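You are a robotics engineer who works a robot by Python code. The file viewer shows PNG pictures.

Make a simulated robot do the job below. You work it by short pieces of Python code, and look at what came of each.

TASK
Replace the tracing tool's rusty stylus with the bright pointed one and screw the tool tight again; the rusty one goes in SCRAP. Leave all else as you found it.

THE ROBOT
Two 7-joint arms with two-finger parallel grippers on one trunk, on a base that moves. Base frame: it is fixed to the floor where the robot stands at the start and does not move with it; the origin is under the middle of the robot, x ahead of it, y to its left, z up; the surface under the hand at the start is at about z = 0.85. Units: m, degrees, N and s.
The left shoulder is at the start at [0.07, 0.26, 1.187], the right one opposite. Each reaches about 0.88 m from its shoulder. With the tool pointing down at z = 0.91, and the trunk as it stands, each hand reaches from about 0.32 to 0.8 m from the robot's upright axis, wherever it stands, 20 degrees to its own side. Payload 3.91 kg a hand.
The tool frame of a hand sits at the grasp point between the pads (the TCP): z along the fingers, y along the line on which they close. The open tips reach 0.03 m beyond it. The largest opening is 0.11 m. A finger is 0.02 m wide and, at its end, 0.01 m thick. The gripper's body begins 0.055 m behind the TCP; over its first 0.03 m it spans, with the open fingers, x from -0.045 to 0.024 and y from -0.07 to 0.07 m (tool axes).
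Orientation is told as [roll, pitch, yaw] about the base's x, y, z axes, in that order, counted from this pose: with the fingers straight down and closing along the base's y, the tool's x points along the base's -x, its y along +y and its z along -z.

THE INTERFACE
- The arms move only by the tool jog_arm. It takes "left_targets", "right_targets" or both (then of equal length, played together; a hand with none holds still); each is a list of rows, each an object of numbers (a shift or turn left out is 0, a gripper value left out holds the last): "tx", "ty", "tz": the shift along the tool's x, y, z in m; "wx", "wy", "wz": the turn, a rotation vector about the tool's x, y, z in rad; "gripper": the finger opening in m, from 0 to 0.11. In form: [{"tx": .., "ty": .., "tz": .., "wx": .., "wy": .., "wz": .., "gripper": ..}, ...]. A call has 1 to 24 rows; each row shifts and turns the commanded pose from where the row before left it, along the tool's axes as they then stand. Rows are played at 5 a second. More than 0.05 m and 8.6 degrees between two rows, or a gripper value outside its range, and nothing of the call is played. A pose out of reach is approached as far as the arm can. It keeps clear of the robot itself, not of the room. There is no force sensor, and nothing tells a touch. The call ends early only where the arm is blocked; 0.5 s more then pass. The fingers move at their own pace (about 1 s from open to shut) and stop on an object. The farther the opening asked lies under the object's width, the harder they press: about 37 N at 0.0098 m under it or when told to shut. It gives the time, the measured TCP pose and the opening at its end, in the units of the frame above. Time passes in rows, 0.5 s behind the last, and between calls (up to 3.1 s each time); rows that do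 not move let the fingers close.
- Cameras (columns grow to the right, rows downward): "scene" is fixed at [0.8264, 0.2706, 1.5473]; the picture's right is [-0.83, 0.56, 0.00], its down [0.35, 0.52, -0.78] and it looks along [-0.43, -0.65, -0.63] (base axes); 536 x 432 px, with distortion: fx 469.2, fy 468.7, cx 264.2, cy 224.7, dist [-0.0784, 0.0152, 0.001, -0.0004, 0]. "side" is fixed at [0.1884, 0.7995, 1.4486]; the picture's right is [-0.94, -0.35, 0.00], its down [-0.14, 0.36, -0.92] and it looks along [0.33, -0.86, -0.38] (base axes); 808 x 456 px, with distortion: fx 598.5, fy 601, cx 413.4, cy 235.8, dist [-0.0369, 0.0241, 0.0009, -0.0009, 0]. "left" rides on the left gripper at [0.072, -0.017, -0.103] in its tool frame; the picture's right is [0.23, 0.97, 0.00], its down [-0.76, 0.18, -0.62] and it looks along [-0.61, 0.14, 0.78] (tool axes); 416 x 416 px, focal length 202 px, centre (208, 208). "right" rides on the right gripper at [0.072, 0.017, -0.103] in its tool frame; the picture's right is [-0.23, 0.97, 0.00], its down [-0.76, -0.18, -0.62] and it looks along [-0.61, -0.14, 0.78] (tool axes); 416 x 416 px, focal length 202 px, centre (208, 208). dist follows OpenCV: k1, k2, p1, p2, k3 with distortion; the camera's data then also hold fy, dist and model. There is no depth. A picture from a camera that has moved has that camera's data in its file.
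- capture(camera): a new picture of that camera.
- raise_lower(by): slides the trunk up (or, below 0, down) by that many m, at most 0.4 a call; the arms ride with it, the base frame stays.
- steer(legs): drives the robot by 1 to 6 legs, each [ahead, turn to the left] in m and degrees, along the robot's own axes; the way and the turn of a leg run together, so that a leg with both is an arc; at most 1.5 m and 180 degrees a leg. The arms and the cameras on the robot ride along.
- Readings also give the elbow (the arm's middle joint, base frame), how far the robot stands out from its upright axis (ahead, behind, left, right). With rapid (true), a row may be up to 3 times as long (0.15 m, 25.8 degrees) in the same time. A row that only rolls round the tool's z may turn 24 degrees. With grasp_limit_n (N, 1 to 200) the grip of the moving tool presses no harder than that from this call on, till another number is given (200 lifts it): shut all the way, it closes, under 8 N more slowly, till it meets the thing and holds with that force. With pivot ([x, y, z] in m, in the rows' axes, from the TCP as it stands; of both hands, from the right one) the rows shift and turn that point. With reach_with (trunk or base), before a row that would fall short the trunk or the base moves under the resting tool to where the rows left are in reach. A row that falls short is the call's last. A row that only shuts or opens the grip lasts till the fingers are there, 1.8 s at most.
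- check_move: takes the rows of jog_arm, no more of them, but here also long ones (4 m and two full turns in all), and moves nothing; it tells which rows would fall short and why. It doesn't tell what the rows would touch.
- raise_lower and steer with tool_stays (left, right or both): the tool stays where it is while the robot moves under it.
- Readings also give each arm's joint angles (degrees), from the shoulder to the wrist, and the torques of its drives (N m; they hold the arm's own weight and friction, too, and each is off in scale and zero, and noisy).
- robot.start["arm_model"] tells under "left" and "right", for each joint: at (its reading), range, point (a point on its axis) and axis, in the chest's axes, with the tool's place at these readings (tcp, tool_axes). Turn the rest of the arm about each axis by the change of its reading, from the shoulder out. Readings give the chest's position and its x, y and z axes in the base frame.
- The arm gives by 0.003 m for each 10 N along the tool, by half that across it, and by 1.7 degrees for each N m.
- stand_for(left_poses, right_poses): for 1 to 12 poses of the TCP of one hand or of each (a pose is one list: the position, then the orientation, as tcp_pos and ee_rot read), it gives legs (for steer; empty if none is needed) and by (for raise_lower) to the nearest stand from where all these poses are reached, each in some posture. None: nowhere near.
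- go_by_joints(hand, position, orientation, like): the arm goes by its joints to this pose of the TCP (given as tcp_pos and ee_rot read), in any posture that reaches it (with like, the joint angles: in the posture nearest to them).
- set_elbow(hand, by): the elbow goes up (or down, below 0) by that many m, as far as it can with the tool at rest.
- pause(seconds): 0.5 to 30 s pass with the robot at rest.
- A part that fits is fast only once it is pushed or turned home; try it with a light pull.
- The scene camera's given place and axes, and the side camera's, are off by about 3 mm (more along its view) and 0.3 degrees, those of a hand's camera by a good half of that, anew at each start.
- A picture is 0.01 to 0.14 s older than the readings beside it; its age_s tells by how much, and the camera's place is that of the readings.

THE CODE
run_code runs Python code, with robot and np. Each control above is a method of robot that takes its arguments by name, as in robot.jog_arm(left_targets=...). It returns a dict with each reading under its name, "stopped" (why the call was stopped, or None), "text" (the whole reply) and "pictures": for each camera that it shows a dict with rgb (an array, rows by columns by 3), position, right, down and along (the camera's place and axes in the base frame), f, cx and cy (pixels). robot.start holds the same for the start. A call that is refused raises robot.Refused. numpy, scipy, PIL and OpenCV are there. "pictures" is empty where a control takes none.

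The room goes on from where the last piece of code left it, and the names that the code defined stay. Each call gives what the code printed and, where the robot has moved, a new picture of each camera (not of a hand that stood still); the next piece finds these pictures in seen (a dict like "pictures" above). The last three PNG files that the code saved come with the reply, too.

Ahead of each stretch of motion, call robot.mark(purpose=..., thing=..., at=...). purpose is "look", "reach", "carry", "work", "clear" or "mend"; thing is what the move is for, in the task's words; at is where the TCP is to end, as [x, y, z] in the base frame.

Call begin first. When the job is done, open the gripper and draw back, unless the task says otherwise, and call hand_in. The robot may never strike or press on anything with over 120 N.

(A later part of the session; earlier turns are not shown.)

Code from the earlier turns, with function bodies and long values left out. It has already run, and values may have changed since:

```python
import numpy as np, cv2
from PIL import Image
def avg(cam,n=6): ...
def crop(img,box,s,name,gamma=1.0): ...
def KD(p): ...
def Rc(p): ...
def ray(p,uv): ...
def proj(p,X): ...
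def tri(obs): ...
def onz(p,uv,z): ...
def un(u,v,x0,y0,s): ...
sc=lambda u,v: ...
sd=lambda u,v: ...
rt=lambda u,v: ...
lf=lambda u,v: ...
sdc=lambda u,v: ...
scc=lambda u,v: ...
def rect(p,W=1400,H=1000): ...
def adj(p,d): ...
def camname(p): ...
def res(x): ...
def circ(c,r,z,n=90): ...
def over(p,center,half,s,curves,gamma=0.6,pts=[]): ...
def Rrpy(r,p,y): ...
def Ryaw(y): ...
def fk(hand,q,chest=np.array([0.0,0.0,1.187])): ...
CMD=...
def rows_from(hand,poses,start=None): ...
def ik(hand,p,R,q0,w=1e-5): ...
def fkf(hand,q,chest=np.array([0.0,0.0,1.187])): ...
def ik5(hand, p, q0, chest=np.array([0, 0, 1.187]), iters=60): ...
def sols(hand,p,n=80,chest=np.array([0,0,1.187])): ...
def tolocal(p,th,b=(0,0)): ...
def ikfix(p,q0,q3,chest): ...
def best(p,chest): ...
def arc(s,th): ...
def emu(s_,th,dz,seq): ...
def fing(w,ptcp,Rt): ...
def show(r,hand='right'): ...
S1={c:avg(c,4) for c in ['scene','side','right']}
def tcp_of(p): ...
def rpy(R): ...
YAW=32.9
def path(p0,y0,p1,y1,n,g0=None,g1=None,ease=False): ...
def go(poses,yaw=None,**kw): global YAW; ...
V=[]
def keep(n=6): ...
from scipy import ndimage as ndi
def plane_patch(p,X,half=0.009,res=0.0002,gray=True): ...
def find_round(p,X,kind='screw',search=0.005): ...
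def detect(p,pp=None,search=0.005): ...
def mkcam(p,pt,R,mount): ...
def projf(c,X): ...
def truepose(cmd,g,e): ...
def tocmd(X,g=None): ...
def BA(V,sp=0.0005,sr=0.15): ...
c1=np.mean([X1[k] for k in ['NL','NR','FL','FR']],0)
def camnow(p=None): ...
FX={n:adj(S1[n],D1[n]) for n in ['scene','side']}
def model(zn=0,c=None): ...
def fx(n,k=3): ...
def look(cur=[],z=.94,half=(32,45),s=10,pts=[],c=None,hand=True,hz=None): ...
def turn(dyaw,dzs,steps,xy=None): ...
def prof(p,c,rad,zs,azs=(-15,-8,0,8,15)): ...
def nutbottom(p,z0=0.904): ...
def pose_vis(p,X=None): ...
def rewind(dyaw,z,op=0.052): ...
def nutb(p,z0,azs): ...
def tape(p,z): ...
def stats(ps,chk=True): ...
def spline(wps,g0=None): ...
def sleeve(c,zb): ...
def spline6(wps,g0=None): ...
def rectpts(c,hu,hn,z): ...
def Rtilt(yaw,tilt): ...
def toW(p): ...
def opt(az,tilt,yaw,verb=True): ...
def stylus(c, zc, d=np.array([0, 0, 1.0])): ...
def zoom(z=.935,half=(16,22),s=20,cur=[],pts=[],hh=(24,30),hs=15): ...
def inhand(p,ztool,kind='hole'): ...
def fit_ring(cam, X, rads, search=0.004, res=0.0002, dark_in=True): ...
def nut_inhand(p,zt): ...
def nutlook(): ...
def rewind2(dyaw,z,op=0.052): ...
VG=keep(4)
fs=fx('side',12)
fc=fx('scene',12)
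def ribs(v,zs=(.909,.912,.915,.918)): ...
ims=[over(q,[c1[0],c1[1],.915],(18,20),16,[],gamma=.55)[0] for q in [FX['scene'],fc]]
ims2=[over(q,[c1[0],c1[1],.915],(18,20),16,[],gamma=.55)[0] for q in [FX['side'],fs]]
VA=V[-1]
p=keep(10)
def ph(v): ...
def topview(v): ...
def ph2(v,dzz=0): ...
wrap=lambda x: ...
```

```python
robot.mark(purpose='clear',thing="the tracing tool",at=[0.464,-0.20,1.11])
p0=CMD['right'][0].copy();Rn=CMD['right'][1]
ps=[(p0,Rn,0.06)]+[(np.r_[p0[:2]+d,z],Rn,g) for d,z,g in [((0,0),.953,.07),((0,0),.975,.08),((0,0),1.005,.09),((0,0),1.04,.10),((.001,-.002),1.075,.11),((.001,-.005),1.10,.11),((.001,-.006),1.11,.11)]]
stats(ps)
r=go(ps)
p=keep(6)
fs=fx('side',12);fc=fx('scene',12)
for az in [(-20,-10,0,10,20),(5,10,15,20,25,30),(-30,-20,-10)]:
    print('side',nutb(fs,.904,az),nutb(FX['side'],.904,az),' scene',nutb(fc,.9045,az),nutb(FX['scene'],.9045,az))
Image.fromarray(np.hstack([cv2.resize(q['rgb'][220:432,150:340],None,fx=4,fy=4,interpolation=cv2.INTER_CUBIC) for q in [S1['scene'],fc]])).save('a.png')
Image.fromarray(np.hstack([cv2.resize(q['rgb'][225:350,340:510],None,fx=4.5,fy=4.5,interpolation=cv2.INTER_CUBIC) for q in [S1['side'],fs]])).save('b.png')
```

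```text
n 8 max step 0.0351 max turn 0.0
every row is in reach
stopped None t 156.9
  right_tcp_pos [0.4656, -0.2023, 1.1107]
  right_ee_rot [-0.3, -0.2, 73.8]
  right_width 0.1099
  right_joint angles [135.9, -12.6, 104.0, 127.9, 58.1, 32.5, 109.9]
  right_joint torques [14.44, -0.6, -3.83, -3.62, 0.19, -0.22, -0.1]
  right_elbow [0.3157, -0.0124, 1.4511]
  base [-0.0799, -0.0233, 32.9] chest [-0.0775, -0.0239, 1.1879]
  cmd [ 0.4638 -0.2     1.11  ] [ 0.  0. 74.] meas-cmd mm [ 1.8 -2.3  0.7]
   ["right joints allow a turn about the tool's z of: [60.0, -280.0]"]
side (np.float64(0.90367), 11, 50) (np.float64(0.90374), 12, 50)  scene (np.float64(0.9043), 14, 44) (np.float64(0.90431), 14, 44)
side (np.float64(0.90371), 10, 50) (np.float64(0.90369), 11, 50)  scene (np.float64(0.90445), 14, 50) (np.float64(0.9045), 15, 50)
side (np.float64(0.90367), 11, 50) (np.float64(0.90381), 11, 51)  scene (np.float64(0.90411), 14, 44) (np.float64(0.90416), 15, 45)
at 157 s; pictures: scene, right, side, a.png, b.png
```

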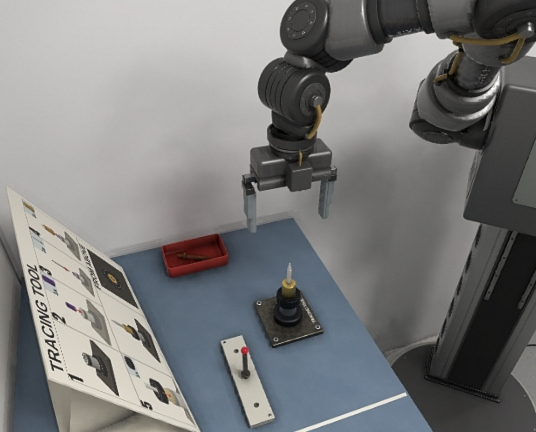

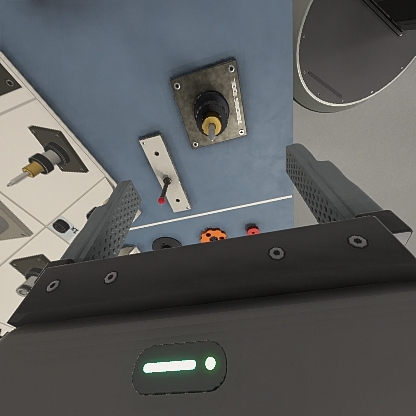

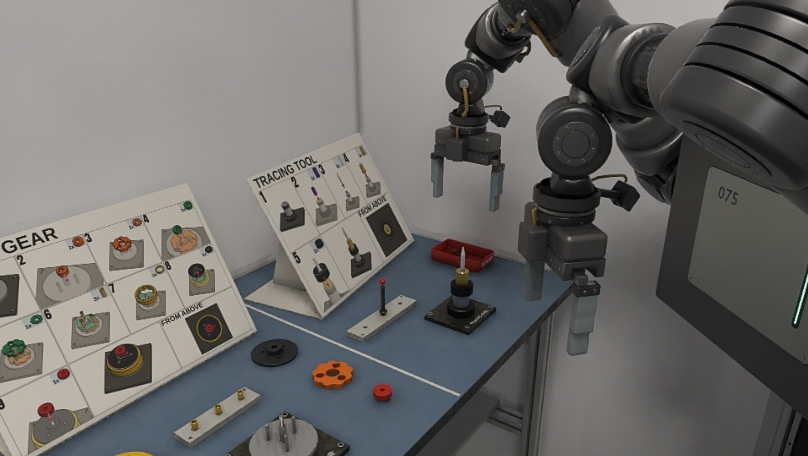

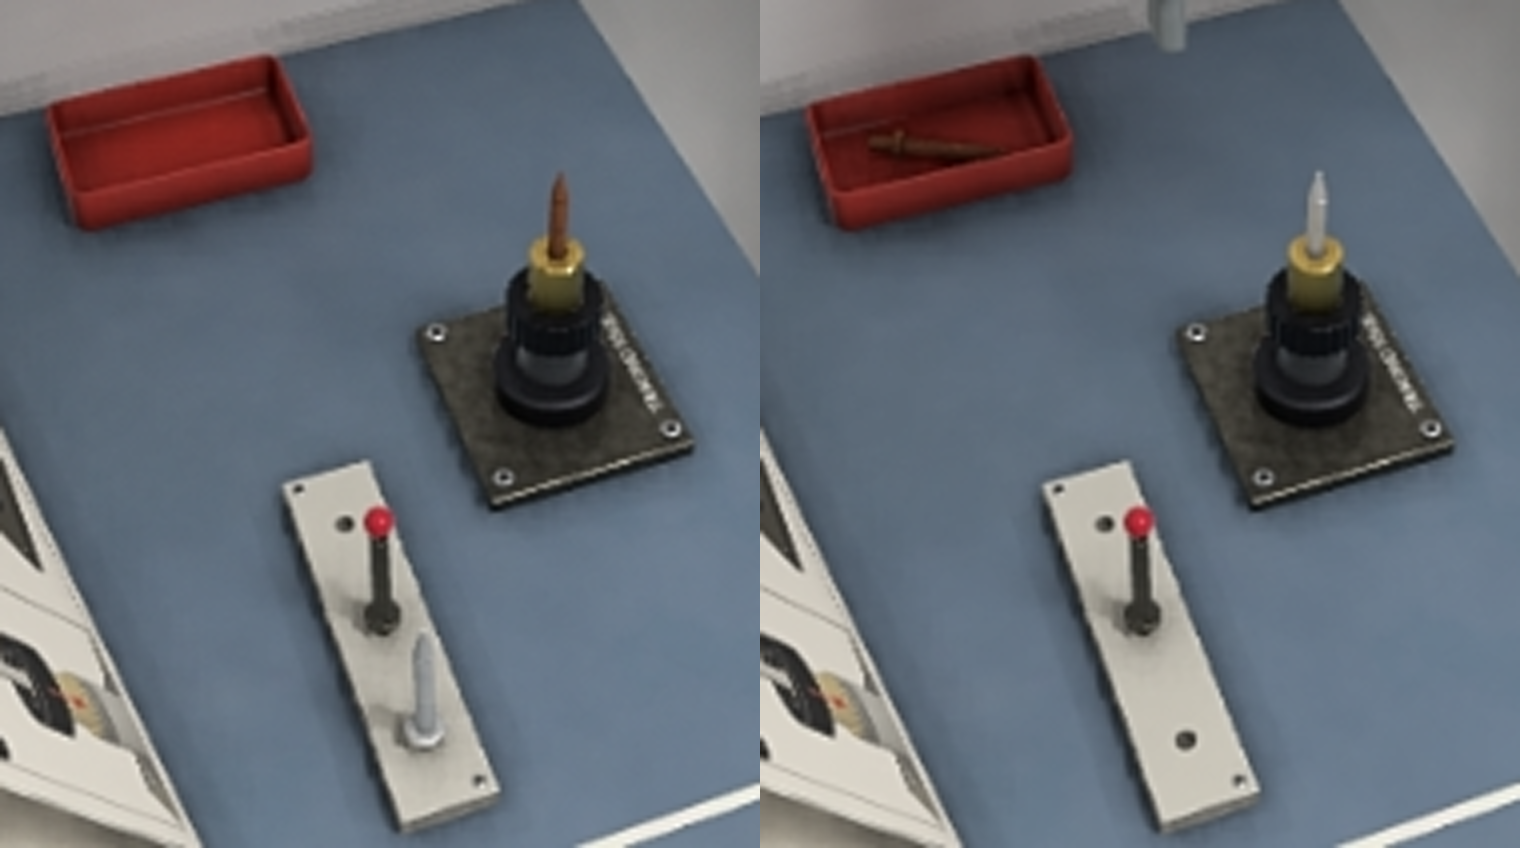

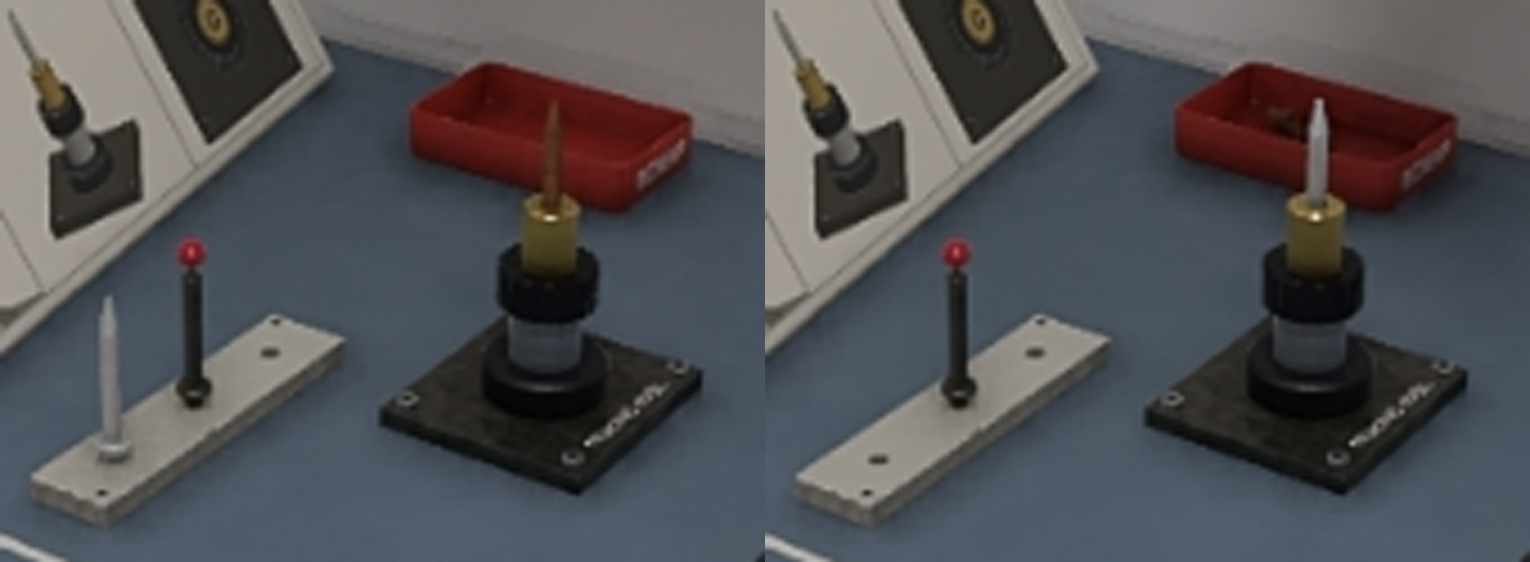

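Request:
hand_in()

```text
Handed in.
```

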